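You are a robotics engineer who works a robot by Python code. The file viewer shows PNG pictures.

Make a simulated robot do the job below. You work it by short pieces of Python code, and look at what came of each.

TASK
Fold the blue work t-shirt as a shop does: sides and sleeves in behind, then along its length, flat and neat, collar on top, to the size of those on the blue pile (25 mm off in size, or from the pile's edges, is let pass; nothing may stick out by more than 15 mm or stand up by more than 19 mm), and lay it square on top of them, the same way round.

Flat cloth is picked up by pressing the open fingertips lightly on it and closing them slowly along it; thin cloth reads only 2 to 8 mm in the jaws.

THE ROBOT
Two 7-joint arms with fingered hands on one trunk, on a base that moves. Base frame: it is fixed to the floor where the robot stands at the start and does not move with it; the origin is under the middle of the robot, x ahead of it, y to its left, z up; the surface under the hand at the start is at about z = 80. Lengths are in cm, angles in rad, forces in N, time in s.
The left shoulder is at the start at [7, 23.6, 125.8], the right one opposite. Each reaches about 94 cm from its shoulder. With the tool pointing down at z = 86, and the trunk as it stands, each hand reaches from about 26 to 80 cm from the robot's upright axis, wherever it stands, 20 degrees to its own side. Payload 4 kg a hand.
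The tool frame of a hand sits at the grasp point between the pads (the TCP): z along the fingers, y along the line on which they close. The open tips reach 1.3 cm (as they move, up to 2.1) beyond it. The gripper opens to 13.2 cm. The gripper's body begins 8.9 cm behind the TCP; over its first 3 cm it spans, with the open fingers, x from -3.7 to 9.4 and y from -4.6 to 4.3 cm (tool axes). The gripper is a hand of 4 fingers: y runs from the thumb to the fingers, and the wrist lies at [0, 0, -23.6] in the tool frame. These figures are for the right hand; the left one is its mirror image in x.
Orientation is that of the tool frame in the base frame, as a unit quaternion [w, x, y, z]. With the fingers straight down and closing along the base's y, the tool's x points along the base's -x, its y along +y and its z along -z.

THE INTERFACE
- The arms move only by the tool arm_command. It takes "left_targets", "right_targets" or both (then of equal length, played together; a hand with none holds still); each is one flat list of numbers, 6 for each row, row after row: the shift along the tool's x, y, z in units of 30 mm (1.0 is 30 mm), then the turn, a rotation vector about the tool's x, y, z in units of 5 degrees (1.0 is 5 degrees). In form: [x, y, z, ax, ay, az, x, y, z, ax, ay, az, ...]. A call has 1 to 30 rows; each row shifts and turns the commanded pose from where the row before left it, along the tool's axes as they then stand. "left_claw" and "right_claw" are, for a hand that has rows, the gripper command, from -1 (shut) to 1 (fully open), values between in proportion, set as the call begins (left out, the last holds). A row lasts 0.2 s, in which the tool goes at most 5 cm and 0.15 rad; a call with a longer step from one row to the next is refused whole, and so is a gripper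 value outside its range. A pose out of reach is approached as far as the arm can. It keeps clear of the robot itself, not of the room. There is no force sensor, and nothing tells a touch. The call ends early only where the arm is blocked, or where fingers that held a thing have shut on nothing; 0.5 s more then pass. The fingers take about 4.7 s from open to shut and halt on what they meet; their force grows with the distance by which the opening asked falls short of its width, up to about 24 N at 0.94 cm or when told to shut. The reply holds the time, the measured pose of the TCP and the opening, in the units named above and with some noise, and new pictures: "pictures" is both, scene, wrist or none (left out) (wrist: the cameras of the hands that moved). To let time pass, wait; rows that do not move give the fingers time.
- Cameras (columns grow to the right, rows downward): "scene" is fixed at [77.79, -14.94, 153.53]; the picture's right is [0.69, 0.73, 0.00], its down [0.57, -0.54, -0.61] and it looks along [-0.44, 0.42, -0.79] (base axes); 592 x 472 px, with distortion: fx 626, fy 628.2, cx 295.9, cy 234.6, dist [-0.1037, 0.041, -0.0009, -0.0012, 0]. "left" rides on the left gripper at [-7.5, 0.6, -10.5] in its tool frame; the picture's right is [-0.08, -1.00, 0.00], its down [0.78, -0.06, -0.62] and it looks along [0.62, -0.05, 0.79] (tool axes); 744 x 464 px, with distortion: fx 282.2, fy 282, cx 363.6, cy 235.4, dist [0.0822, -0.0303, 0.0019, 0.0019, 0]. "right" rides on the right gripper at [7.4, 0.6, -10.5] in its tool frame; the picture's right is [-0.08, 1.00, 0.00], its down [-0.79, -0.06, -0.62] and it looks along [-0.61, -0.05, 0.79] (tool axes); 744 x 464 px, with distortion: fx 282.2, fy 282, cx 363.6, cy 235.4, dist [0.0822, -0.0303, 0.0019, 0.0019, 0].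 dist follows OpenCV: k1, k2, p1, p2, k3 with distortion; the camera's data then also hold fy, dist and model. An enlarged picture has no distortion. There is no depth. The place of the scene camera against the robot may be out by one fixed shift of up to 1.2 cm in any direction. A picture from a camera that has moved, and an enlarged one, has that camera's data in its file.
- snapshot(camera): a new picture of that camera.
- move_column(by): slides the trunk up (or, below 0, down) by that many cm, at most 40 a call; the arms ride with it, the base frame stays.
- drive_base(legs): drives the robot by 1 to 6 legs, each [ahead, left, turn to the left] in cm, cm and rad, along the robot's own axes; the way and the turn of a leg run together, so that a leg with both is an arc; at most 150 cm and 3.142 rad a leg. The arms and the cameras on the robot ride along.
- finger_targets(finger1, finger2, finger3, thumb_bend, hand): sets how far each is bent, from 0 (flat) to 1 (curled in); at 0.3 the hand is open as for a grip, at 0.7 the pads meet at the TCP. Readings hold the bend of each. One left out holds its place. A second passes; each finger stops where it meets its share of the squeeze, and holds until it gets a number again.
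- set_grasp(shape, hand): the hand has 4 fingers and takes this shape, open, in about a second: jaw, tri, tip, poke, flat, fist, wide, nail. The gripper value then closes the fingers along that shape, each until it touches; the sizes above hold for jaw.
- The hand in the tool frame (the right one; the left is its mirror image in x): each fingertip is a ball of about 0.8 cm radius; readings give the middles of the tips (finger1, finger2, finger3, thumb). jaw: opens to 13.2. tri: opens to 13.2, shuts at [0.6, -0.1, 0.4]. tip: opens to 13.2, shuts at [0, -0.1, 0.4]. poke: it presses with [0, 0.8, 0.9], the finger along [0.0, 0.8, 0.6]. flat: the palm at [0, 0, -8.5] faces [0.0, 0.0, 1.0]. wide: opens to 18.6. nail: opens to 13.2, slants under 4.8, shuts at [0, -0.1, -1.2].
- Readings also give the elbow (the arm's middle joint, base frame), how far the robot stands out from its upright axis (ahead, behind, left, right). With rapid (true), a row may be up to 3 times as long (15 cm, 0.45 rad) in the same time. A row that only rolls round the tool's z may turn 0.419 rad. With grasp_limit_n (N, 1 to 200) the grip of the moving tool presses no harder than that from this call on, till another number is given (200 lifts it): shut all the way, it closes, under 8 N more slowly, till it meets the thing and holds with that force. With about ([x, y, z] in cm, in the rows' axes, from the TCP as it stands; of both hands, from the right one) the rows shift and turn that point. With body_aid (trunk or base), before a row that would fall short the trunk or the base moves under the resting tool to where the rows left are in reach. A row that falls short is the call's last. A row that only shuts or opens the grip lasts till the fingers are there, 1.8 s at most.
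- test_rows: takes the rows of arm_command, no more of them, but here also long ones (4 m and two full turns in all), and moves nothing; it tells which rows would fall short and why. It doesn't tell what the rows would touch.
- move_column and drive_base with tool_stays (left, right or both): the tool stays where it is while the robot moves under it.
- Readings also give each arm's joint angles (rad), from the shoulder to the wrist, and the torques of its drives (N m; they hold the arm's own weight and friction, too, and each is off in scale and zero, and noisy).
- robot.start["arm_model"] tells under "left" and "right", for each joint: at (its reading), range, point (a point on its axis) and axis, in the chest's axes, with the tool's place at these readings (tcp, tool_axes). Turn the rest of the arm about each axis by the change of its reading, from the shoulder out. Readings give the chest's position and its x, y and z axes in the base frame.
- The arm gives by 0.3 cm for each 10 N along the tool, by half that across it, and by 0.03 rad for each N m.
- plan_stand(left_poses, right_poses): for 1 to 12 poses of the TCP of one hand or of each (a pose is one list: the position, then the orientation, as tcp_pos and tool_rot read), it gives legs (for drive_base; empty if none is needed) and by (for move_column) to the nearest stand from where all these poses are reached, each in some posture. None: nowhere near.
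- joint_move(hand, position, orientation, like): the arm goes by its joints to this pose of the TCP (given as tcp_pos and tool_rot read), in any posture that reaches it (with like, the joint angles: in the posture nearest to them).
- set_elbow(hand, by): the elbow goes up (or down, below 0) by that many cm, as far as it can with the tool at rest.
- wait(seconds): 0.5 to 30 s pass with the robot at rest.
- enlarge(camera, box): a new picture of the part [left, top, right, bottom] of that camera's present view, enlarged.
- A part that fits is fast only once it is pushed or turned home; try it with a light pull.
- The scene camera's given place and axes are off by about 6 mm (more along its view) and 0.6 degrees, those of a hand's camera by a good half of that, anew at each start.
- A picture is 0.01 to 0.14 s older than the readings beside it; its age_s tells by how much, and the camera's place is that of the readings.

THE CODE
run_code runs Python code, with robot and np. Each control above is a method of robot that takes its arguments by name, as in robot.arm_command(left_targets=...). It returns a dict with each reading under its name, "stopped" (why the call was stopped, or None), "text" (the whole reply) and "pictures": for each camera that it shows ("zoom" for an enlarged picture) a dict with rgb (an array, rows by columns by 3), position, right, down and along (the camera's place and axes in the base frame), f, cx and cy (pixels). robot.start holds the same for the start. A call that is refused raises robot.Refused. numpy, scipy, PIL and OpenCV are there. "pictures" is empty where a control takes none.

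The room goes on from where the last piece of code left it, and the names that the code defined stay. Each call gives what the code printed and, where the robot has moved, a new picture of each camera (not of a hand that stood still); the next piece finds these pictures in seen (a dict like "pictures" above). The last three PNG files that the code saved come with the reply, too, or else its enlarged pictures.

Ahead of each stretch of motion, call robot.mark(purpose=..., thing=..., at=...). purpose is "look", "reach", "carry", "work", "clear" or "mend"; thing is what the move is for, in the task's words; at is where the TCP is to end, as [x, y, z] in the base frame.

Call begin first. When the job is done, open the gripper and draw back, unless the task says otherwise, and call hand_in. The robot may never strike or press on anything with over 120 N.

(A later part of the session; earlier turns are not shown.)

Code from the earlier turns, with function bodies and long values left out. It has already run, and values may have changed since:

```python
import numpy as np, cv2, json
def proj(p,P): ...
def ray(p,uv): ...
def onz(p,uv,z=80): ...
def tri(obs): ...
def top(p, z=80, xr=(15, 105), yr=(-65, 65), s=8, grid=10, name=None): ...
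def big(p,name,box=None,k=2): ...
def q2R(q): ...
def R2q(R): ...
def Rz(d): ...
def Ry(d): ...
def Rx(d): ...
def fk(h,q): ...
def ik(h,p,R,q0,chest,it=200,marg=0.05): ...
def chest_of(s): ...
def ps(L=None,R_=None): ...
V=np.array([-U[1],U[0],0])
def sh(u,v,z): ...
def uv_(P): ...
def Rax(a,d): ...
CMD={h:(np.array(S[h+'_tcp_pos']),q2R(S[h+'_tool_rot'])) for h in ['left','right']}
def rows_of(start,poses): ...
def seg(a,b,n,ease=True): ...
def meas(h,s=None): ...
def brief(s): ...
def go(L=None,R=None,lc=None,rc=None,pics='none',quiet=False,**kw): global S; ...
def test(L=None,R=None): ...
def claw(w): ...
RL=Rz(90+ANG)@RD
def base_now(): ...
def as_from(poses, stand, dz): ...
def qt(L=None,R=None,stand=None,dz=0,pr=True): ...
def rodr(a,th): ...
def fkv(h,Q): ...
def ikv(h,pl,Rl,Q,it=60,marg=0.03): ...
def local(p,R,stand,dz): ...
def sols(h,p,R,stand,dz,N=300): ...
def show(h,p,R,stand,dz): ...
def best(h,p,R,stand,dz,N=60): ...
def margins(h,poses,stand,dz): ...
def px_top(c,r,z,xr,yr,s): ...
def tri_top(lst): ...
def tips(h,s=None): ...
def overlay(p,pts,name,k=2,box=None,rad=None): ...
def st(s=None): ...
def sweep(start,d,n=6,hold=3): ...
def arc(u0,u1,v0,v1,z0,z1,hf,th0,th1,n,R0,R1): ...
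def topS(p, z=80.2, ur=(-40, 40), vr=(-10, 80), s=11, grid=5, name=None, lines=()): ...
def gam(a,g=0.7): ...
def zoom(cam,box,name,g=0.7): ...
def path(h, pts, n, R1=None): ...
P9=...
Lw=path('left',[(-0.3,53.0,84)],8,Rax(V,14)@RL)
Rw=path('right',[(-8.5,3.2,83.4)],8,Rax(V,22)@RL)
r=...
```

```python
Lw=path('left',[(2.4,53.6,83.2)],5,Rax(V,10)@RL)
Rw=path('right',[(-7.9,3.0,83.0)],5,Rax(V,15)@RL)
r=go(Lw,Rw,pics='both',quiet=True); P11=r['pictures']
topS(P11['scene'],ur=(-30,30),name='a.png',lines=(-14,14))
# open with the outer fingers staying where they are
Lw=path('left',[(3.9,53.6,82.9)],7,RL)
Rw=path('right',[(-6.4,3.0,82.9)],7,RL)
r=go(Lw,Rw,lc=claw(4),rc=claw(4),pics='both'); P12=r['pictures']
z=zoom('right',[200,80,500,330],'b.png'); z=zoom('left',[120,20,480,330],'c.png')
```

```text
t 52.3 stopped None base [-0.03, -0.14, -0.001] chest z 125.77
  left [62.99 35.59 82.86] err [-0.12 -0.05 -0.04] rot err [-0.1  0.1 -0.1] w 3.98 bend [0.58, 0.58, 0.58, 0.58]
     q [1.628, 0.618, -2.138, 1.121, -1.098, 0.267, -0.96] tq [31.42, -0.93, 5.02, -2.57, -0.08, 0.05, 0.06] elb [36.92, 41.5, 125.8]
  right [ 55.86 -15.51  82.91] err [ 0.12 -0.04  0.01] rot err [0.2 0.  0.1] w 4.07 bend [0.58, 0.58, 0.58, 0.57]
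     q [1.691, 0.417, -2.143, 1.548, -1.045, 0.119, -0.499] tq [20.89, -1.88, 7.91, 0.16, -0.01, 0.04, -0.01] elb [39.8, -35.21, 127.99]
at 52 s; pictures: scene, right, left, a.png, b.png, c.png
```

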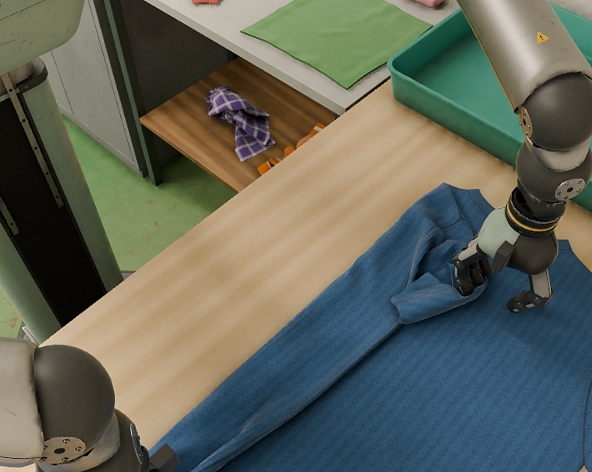

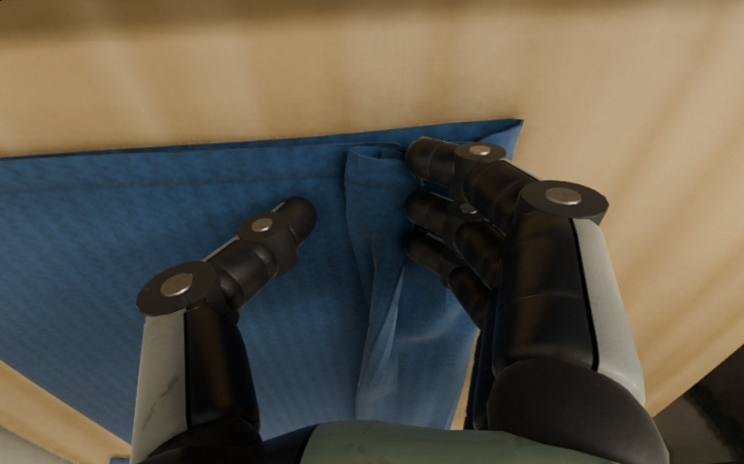

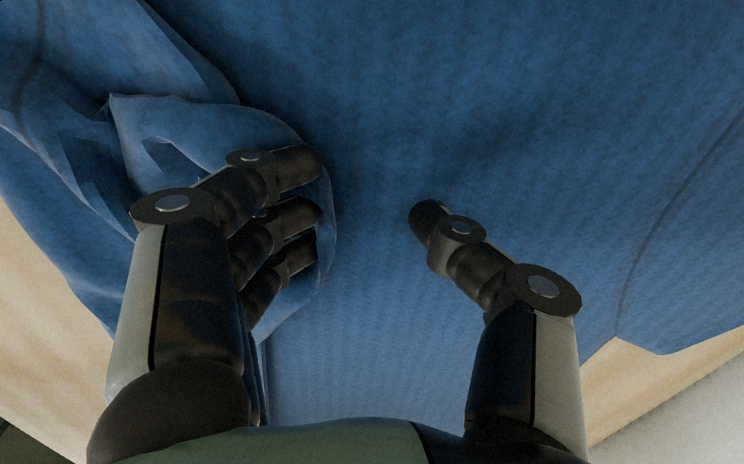

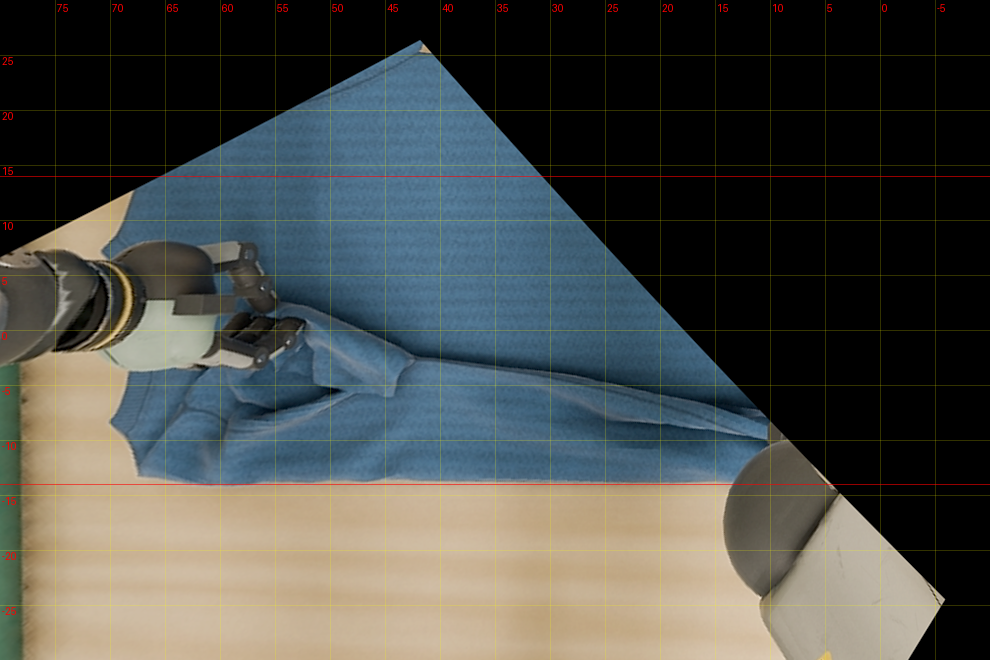

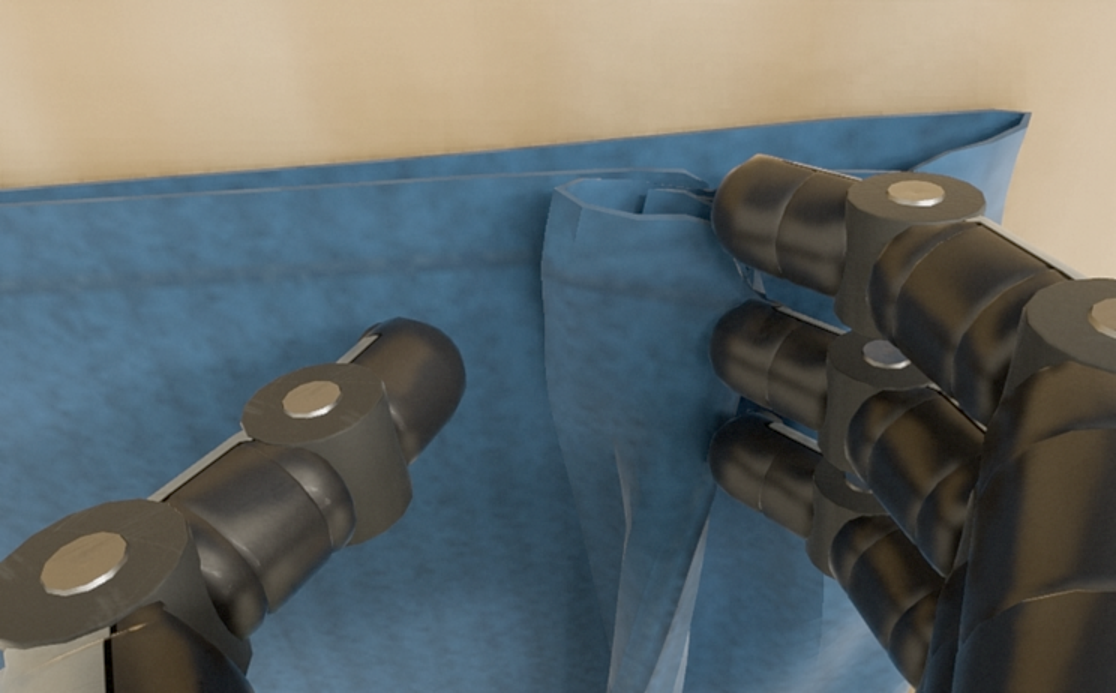

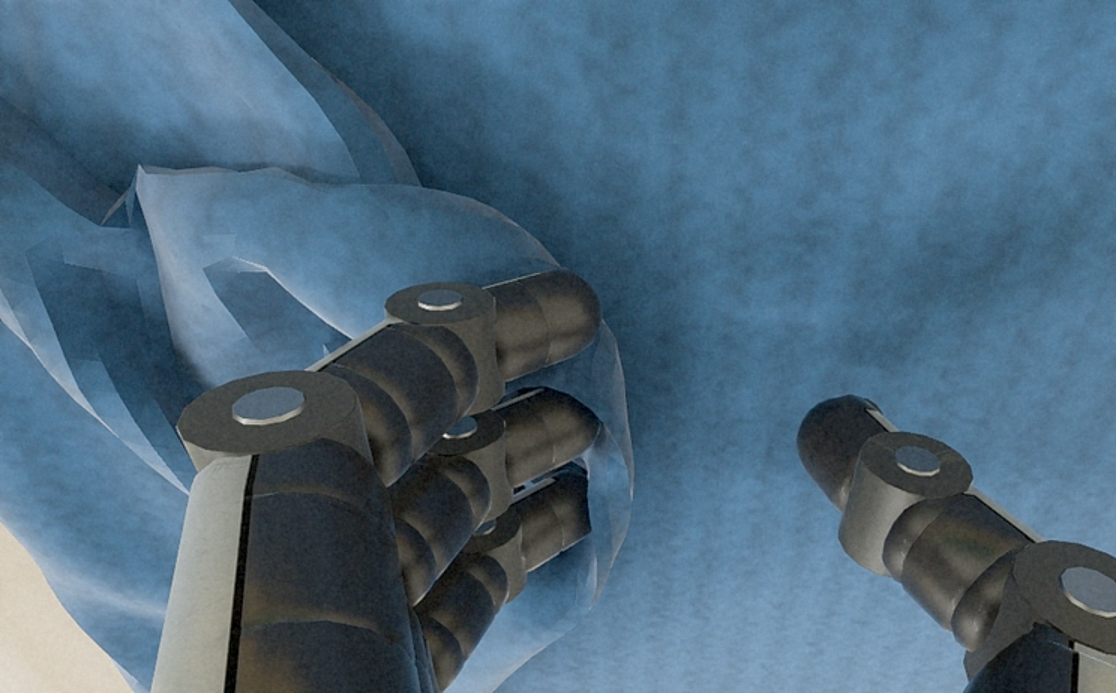

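```python
Lw=path('left',[(5,53.6,82.4),(8.4,53.6,82.3)],8,RL)
Rw=path('right',[(-5.5,3.0,82.5),(-2.2,3.0,82.4)],8,RL)
if 'every row' in qt(Lw,Rw):
    r=go(Lw,Rw,pics='both'); P13=r['pictures']
    z=zoom('scene',[340,170,540,360],'a.png')
    z=zoom('right',[250,80,600,350],'b.png'); z=zoom('left',[20,20,480,350],'c.png')
```

```text
(np.float64(-0.03), np.float64(-0.14), np.float64(-0.057295779513082325)) 0 every row is in reach
t 54.3 stopped None base [-0.03, -0.14, -0.001] chest z 125.9
  left [67.52 35.89 82.28] err [-0.08 -0.   -0.02] rot err [-0.1  0.1 -0.1] w 4.0 bend [0.58, 0.58, 0.58, 0.58]
     q [1.559, 0.431, -2.206, 0.754, -1.089, 0.442, -1.079] tq [33.0, -1.5, 3.23, -4.27, -0.02, 0.05, 0.09] elb [39.61, 35.81, 123.69]
  right [ 60.04 -15.21  82.44] err [0.11 0.02 0.04] rot err [0.2 0.1 0.1] w 4.1 bend [0.58, 0.58, 0.58, 0.57]
     q [1.669, 0.325, -2.176, 1.339, -1.025, 0.216, -0.585] tq [22.82, -1.42, 7.39, -0.32, 0.04, -0.25, 0.07] elb [40.8, -32.2, 127.48]
at 54 s; pictures: scene, right, left, a.png, b.png, c.png
```

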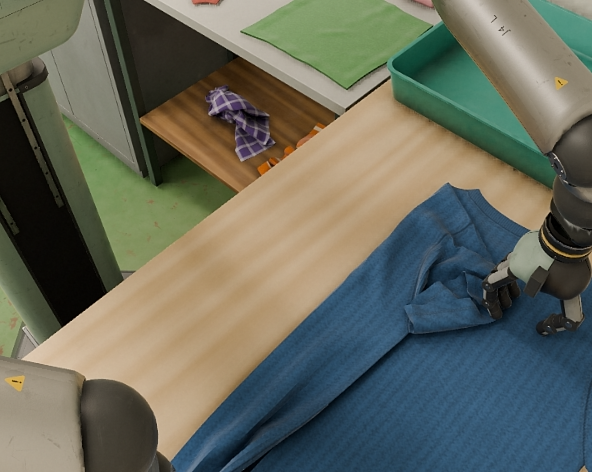

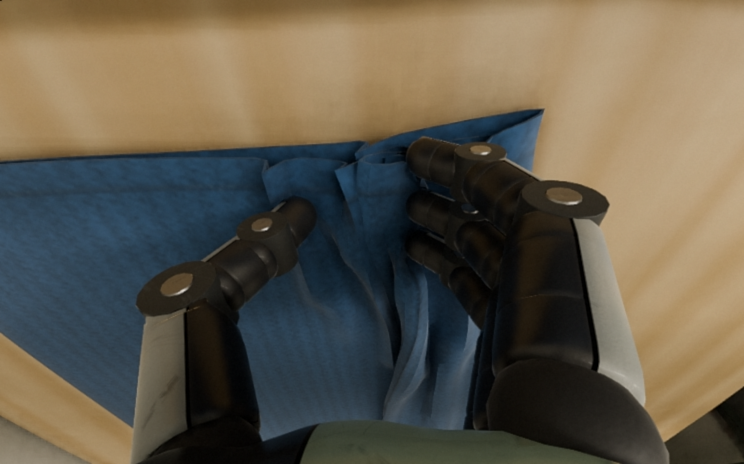

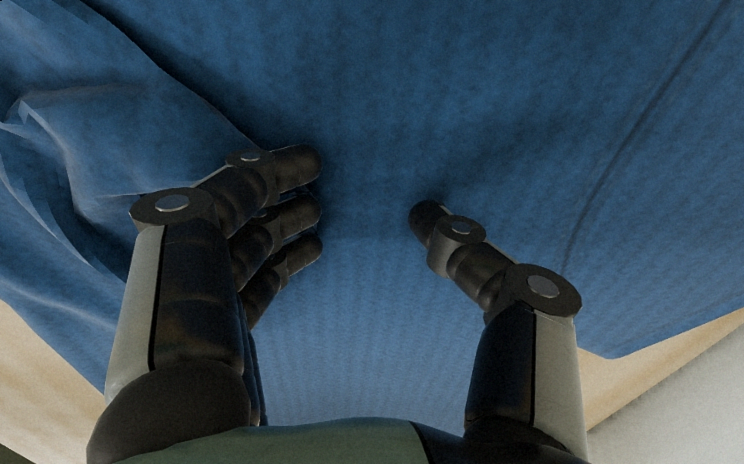

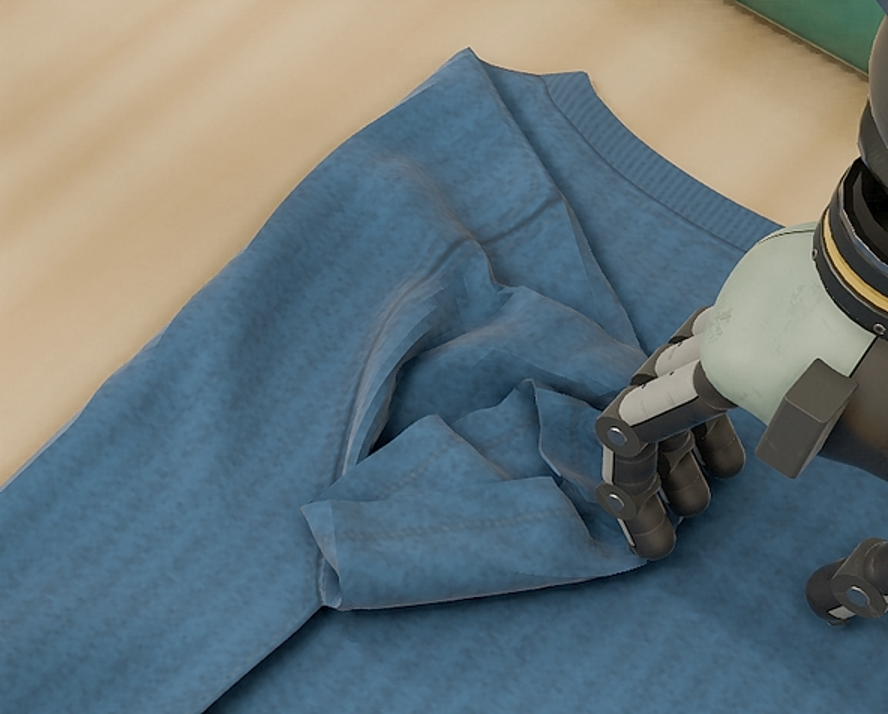

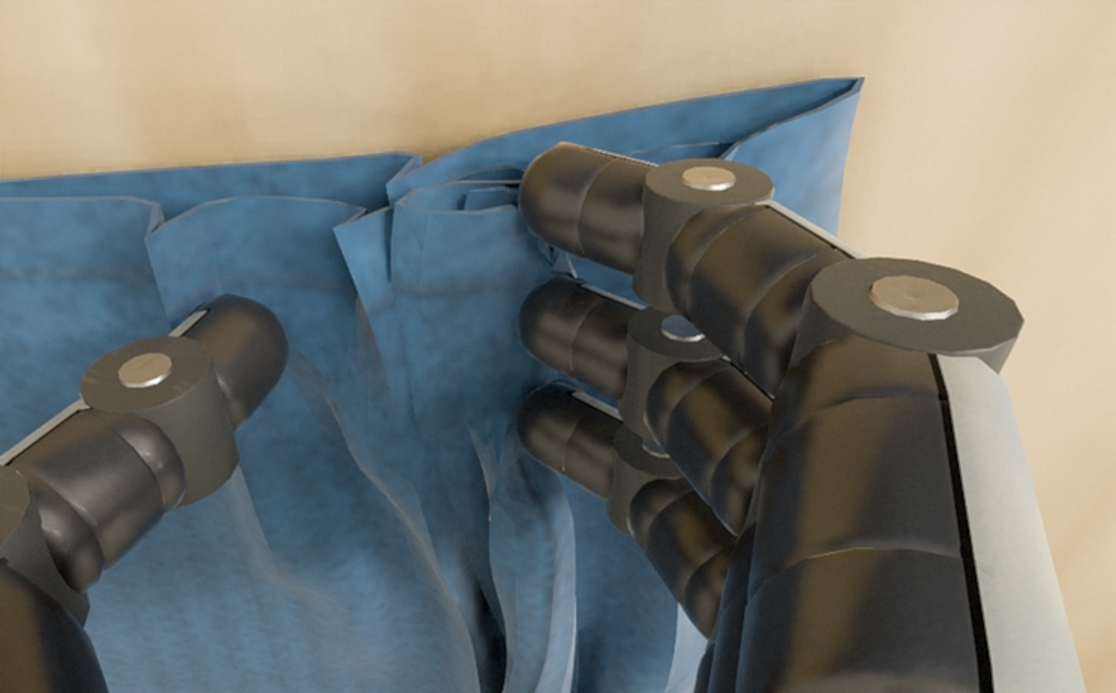

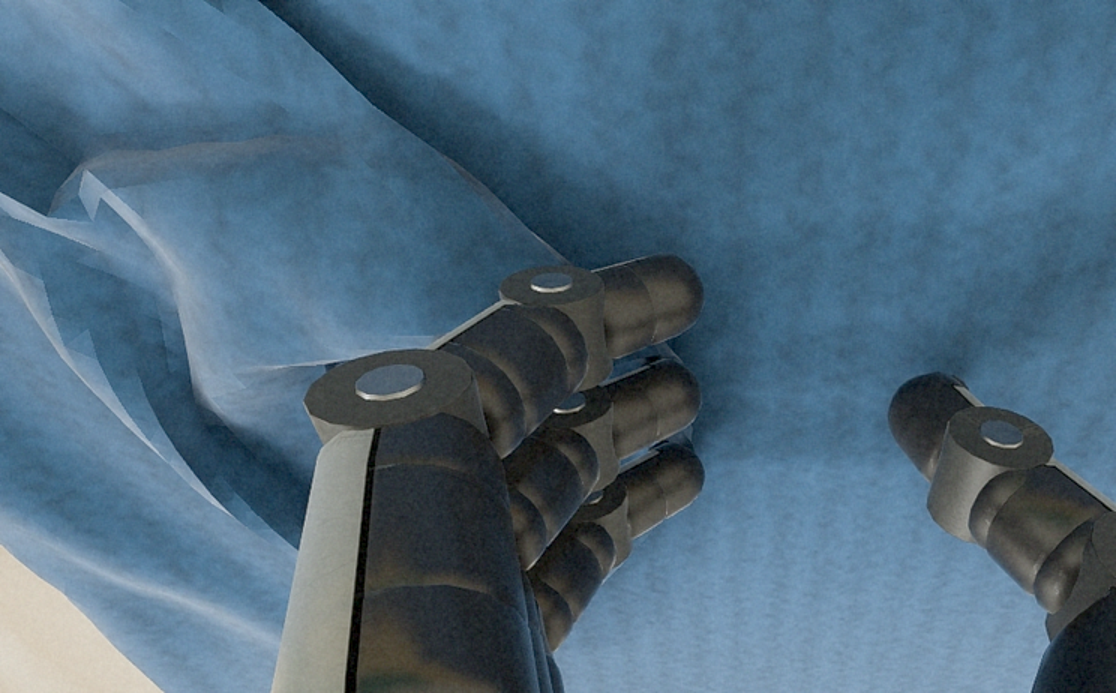

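```python
robot.mark(purpose='mend',thing='rucked hem of the blue work t-shirt',at=[float(x) for x in sh(-6,3,82)])
RB=Rax(V,-5)@RL
pR=CMD['right']
Rw=seg(pR,(sh(-2.3,3.0,82.05),RB),3); Rw+=seg(Rw[-1],(sh(-6.2,3.0,82.05),RB),9)
Lw=path('left',[(8.2,53.8,85),(4,57,90),(-1,59,92)],12,RL)
if 'every row' in qt(Lw,Rw):
    r=go(Lw,Rw,pics='both'); P14=r['pictures']; st()
    z=zoom('scene',[340,170,540,360],'a.png')
    z=zoom('right',[200,80,600,350],'b.png'); topS(P14['scene'],ur=(-30,30),name='c.png',lines=(-14,14))
```

```text
(np.float64(-0.03), np.float64(-0.14), np.float64(-0.057295779513082325)) 0 every row is in reach
t 57.3 stopped None base [-0.03, -0.14, -0.001] chest z 125.91
  left [57.82 40.75 91.97] err [-0.09  0.01 -0.03] rot err [-0.2  0.2  0. ] w 4.0 bend [0.58, 0.58, 0.58, 0.58]
     q [1.847, 0.871, -2.119, 1.412, -1.265, 0.227, -0.986] tq [26.3, -5.71, 6.12, -1.86, -0.25, 0.13, -0.01] elb [30.99, 48.41, 131.0]
  right [ 56.14 -15.39  82.35] err [0.2  0.07 0.3 ] rot err [ 0.1  0.1 -0.1] w 4.1 bend [0.57, 0.57, 0.58, 0.57]
     q [1.688, 0.443, -2.155, 1.616, -0.99, 0.002, -0.464] tq [17.5, -2.22, 6.07, 1.2, -0.31, 0.28, 0.07] elb [39.5, -36.1, 127.98]
left cmd z 92.00 z 91.97 tips z [91.44 91.54 91.51 91.57] ft [ 2.87  0.53  2.79  0.44  2.78  0.47 -2.98  0.39] w 4.0 tq [26.3, -5.71, 6.12, -1.86, -0.25, 0.13, -0.01]
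right cmd z 82.05 z 82.35 tips z [81.5  81.55 81.48 82.33] ft [ 2.92  0.6   2.99  0.54  2.84  0.63 -2.93  0.27] w 4.1 tq [17.5, -2.22, 6.07, 1.2, -0.31, 0.28, 0.07]
at 57 s; pictures: scene, right, left, a.png, b.png, c.png
```

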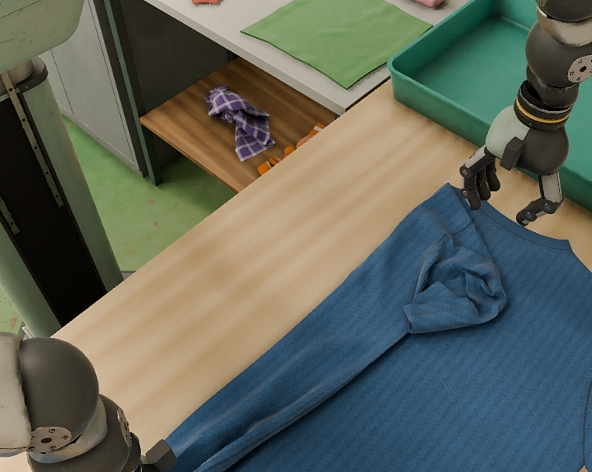

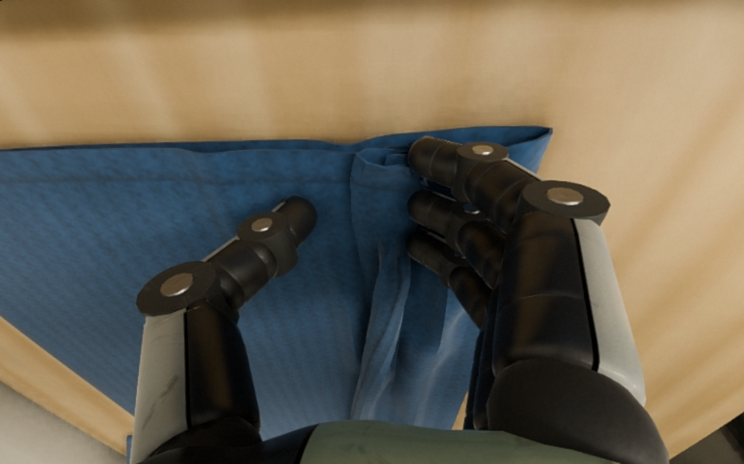

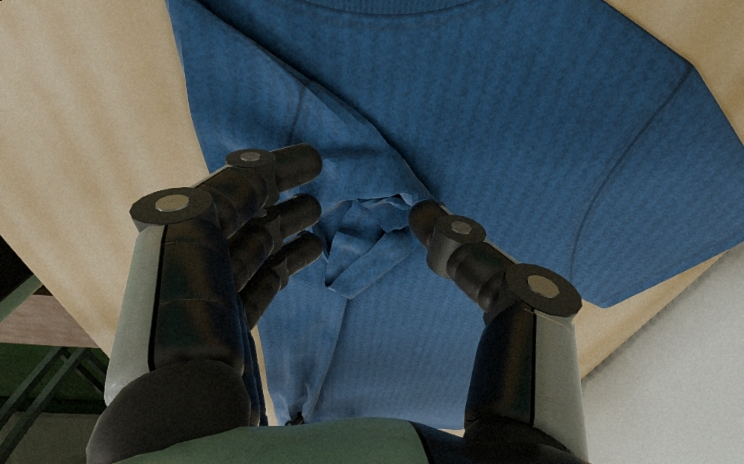

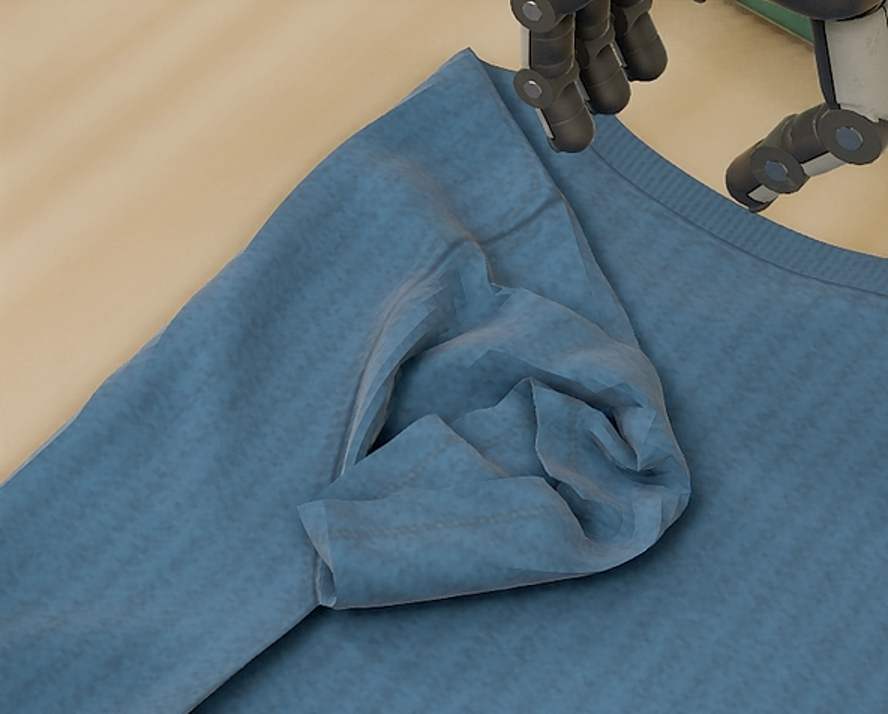

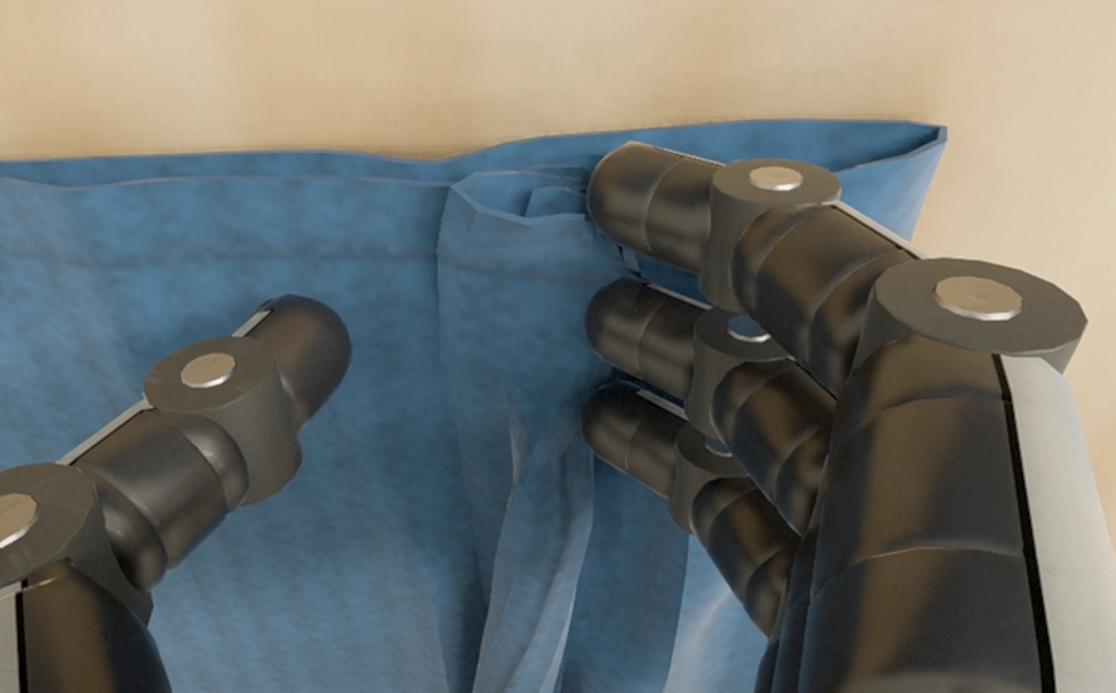

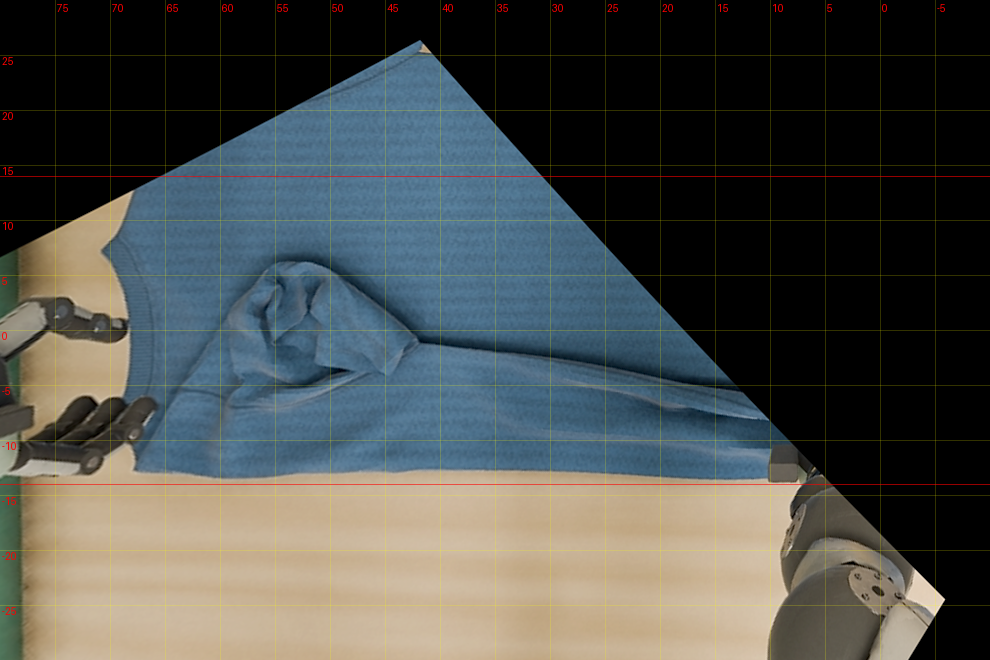

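```python
zs=zoom('scene',[395,225,525,345],'a.png'); zl=zoom('left',[300,170,450,310],'b.png')
print(zs['rgb'].shape,zl['rgb'].shape)
```

```text
(476, 592, 3) (462, 744, 3)
at 57 s; pictures: a.png, b.png
```

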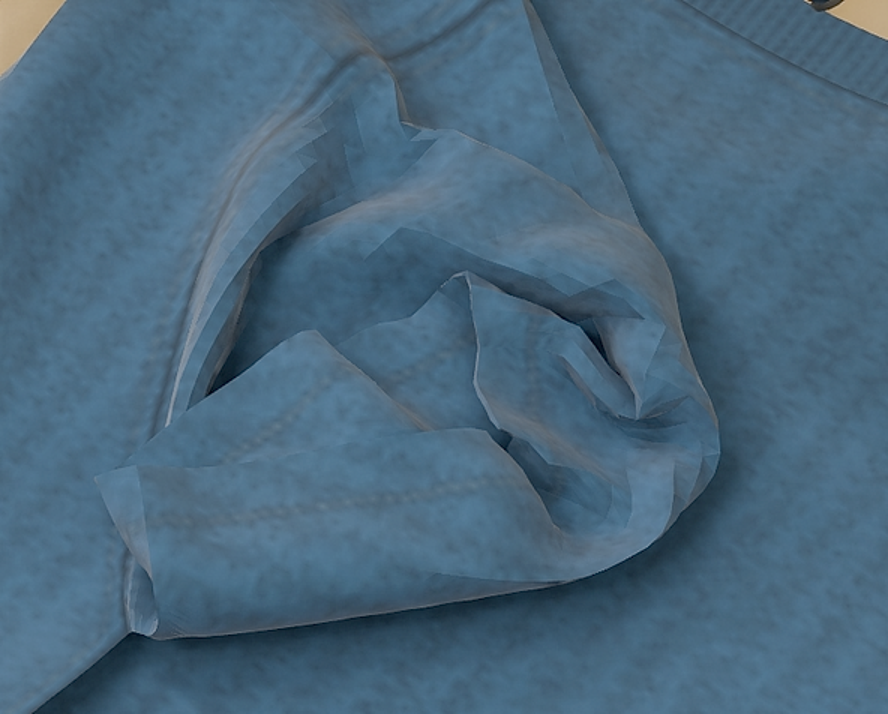

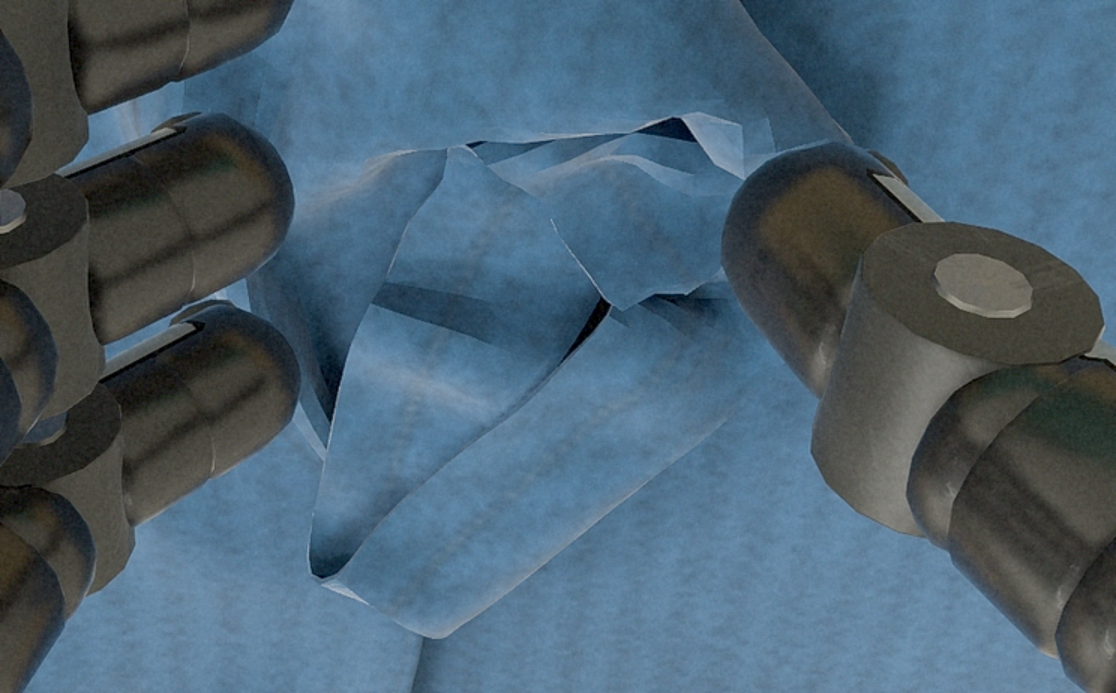

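```python
def T2(*obs):
    X,e=tri([(p,(np.array(uv)+.5)/1.5-.5) for p,uv in obs]); return np.r_[uv_(X),X[2]],np.round(e,2)
print('tip',T2((zs,(465,272)),(zl,(458,147))))
print('low corner',T2((zs,(96,478)),(zl,(318,577))))
print('crease low end',T2((zs,(160,638)),(zl,(437,638))))
print('mid',T2((zs,(503,432)),(zl,(612,303))))
print('bump',T2((zs,(665,325)),(zl,(690,114))))
```

```text
tip (array([-1.18, 54.14, 81.7 ]), array([0.36, 0.36]))
low corner (array([-3.76, 43.45, 82.1 ]), array([0.14, 0.14]))
crease low end (array([-0.74, 41.33, 81.73]), array([0.53, 0.53]))
mid (array([ 1.91, 51.  , 81.63]), array([0.41, 0.41]))
bump (array([ 2.87, 55.49, 82.27]), array([0.7, 0.7]))
at 57 s; pictures: none, as the robot has not moved
```

```python
robot.mark(purpose='work',thing='smooth the curled hem corner of the blue work t-shirt',at=[float(x) for x in sh(-10,2.5,82)])
Rw=path('right',[(-6.4,3.0,84),(-9,2.7,85)],8,Rax(V,1.5)@RL)
r=go(None,Rw,rc=claw(1.4),pics='both'); P15=r['pictures']
zr=zoom('right',[270,80,520,300],'a.png')
topS(P15['right'],ur=(-20,5),vr=(-5,25),s=30,name='b.png',lines=(-14,14),z=81,grid=2)
```

```text
t 59.3 stopped None base [-0.03, -0.14, -0.001] chest z 125.9
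  left [57.81 40.74 91.98] err [-0.1  -0.   -0.02] rot err [-0.2  0.2  0. ] w 4.0 bend [0.58, 0.58, 0.58, 0.58]
     q [1.847, 0.871, -2.119, 1.412, -1.265, 0.229, -0.986] tq [26.43, -5.91, 6.59, -1.9, -0.17, 0.05, 0.0] elb [30.9, 48.39, 131.01]
  right [ 53.25 -15.94  85.05] err [ 0.09 -0.02  0.05] rot err [-0.  -0.3  0. ] w 1.46 bend [0.66, 0.65, 0.66, 0.66]
     q [1.733, 0.466, -2.126, 1.662, -1.086, 0.119, -0.449] tq [20.02, -1.78, 7.85, 0.26, 0.04, 0.07, -0.02] elb [39.09, -36.81, 129.51]
at 59 s; pictures: scene, right, a.png, b.png
```

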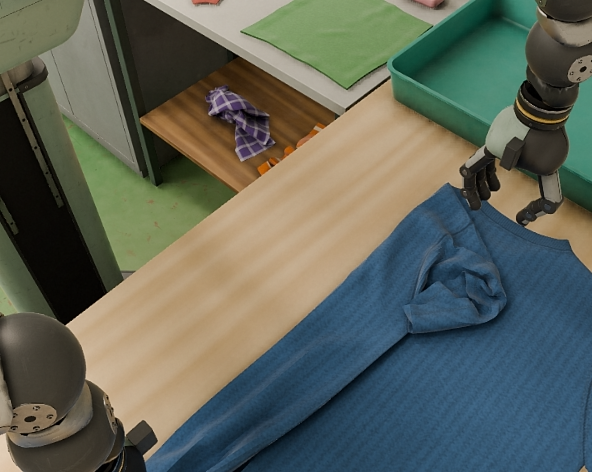

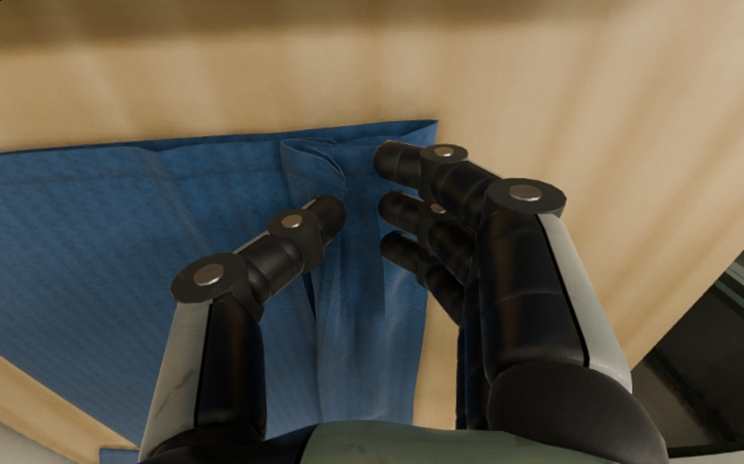

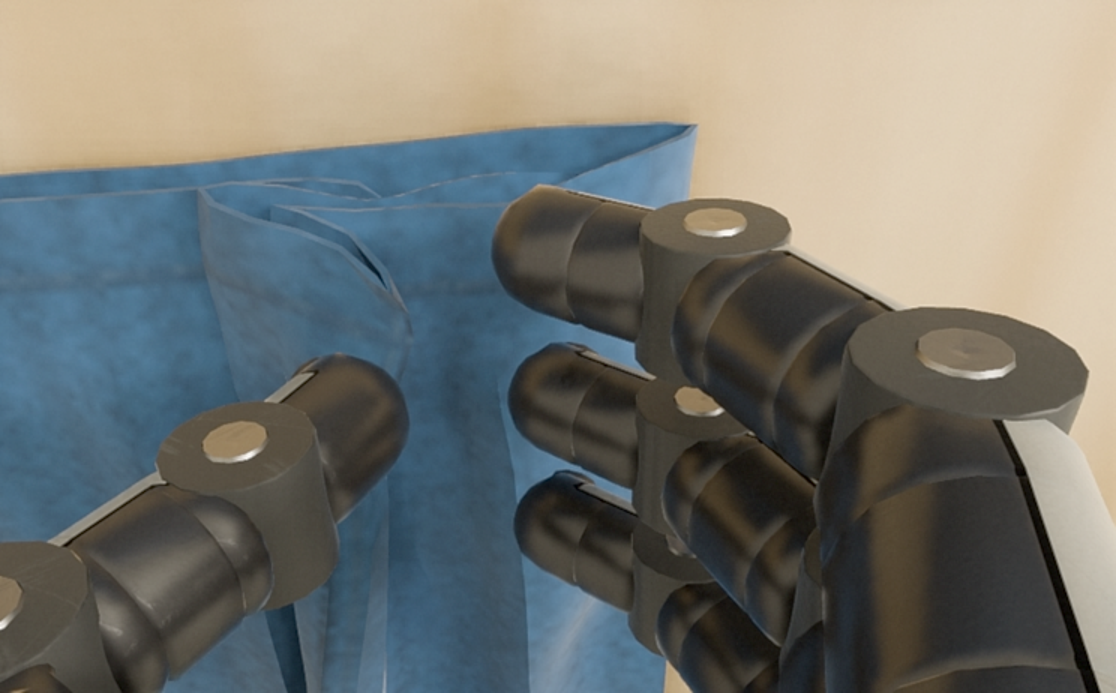

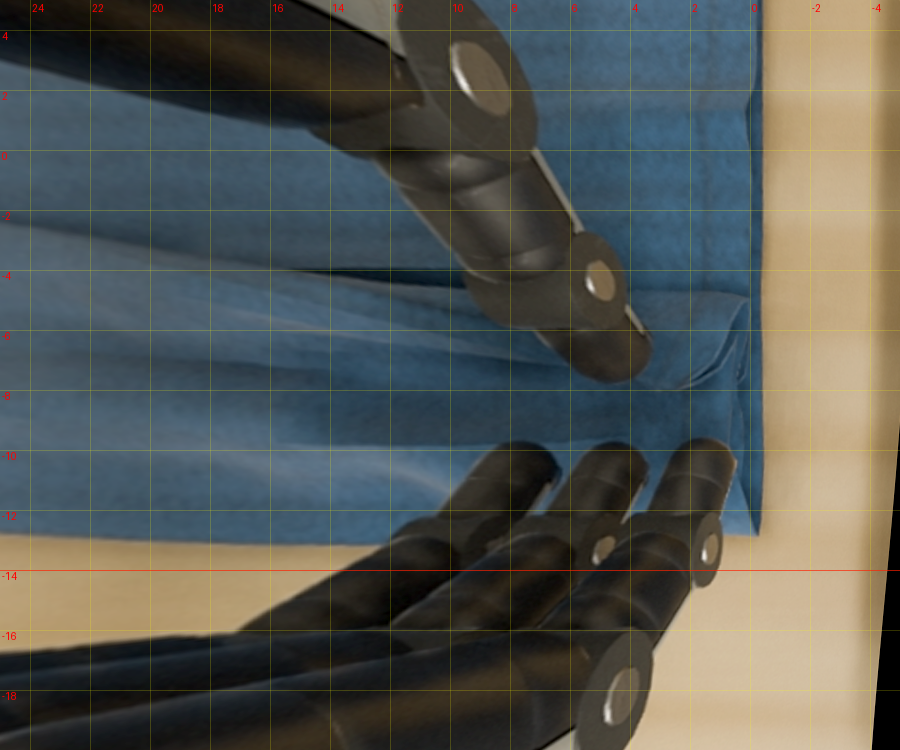

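```python
RB=Rax(V,-20)@RL
Rw=seg(CMD['right'],(sh(-7.8,3.0,85.2),RB),6)
Rw+=seg(Rw[-1],(sh(-7.7,3.0,84.0),RB),3)
r=go(None,Rw,rc=claw(5),pics='wrist',quiet=True)
zr=zoom('right',[250,80,520,300],'a.png'); print(uv_(tips('right')),tips('right')[:,2])
Rw=path('right',[(-4,3.0,84.1),(-1,3,84.3),(1.0,3,84.3)],10)
r=go(None,Rw,pics='both',quiet=True); P16=r['pictures']
zr=zoom('right',[270,80,620,330],'b.png')
```

```text
[[-10.58   0.72]
 [-10.34   2.99]
 [-10.49   5.21]
 [ -4.32   2.97]] [82.38 82.35 82.29 84.88]
at 64 s; pictures: scene, right, a.png, b.png
```

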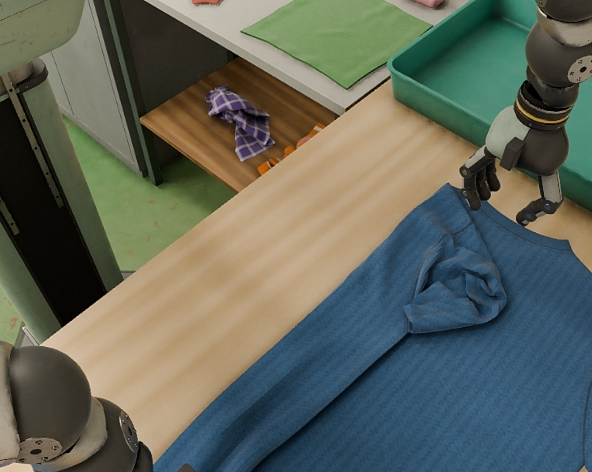

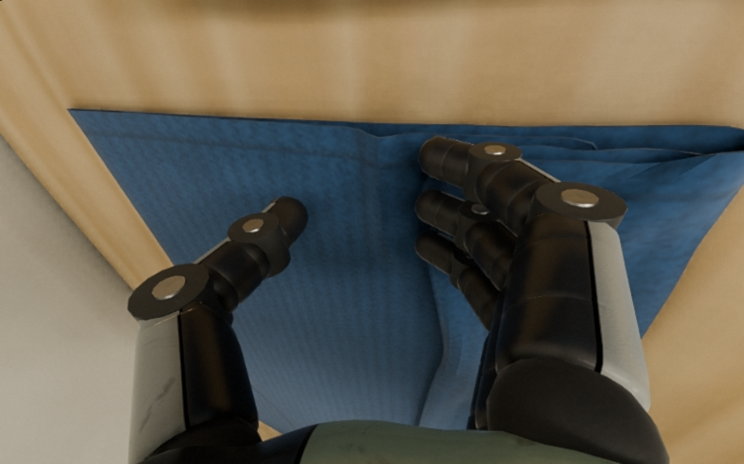

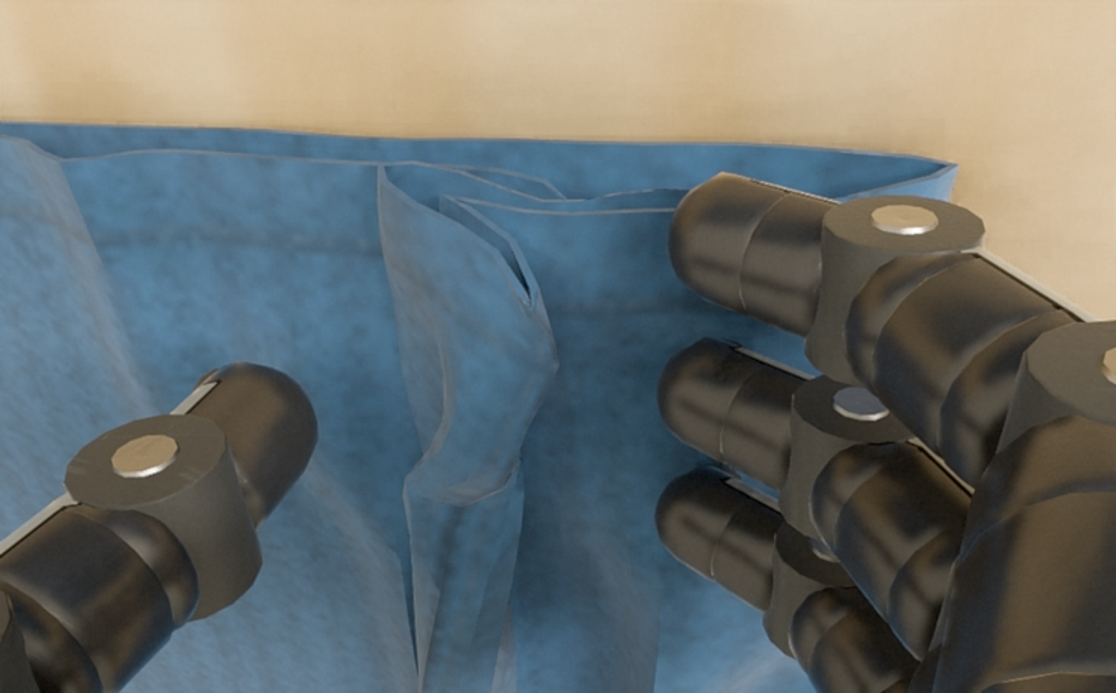

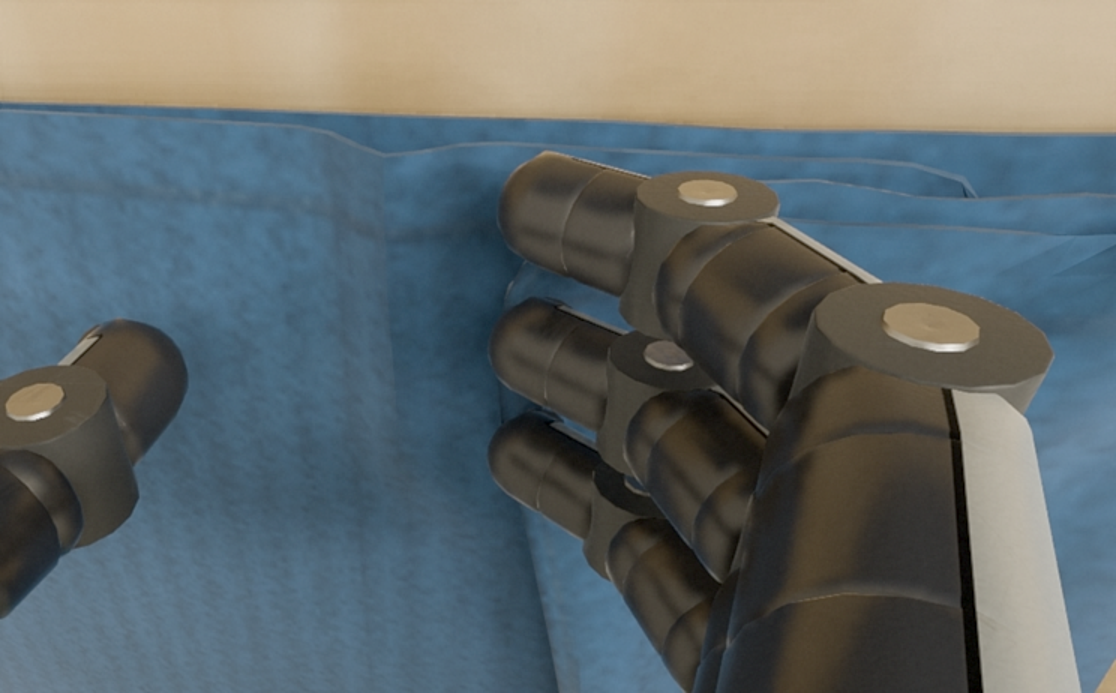

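```python
robot.mark(purpose='reach',thing='tip of the near sleeve of the blue work t-shirt',at=[float(x) for x in sh(-0.8,54,82.3)])
RB=Rax(V,-6)@RL
Lw=path('left',[(-0.9,55.2,87),(-0.8,54.0,83.8)],10,RB)
Rw=path('right',[(1.5,3,88),(1.5,8,95)],10,RL)
r=go(Lw,Rw,lc=claw(3),pics='both',quiet=True); P17=r['pictures']
zl=zoom('left',[270,130,470,300],'a.png'); zs=zoom('scene',[395,225,525,345],'b.png')
print(uv_(tips('left')),tips('left')[:,2])
topS(P17['right'],ur=(-25,30),vr=(-5,45),s=16,name='c.png',lines=(-14,14),z=80.4)
```

```text
[[-3.12 56.36]
 [-3.14 54.1 ]
 [-3.16 51.76]
 [ 1.63 54.06]] [82.85 82.92 82.97 83.52]
at 67 s; pictures: scene, right, left, a.png, b.png, c.png
```

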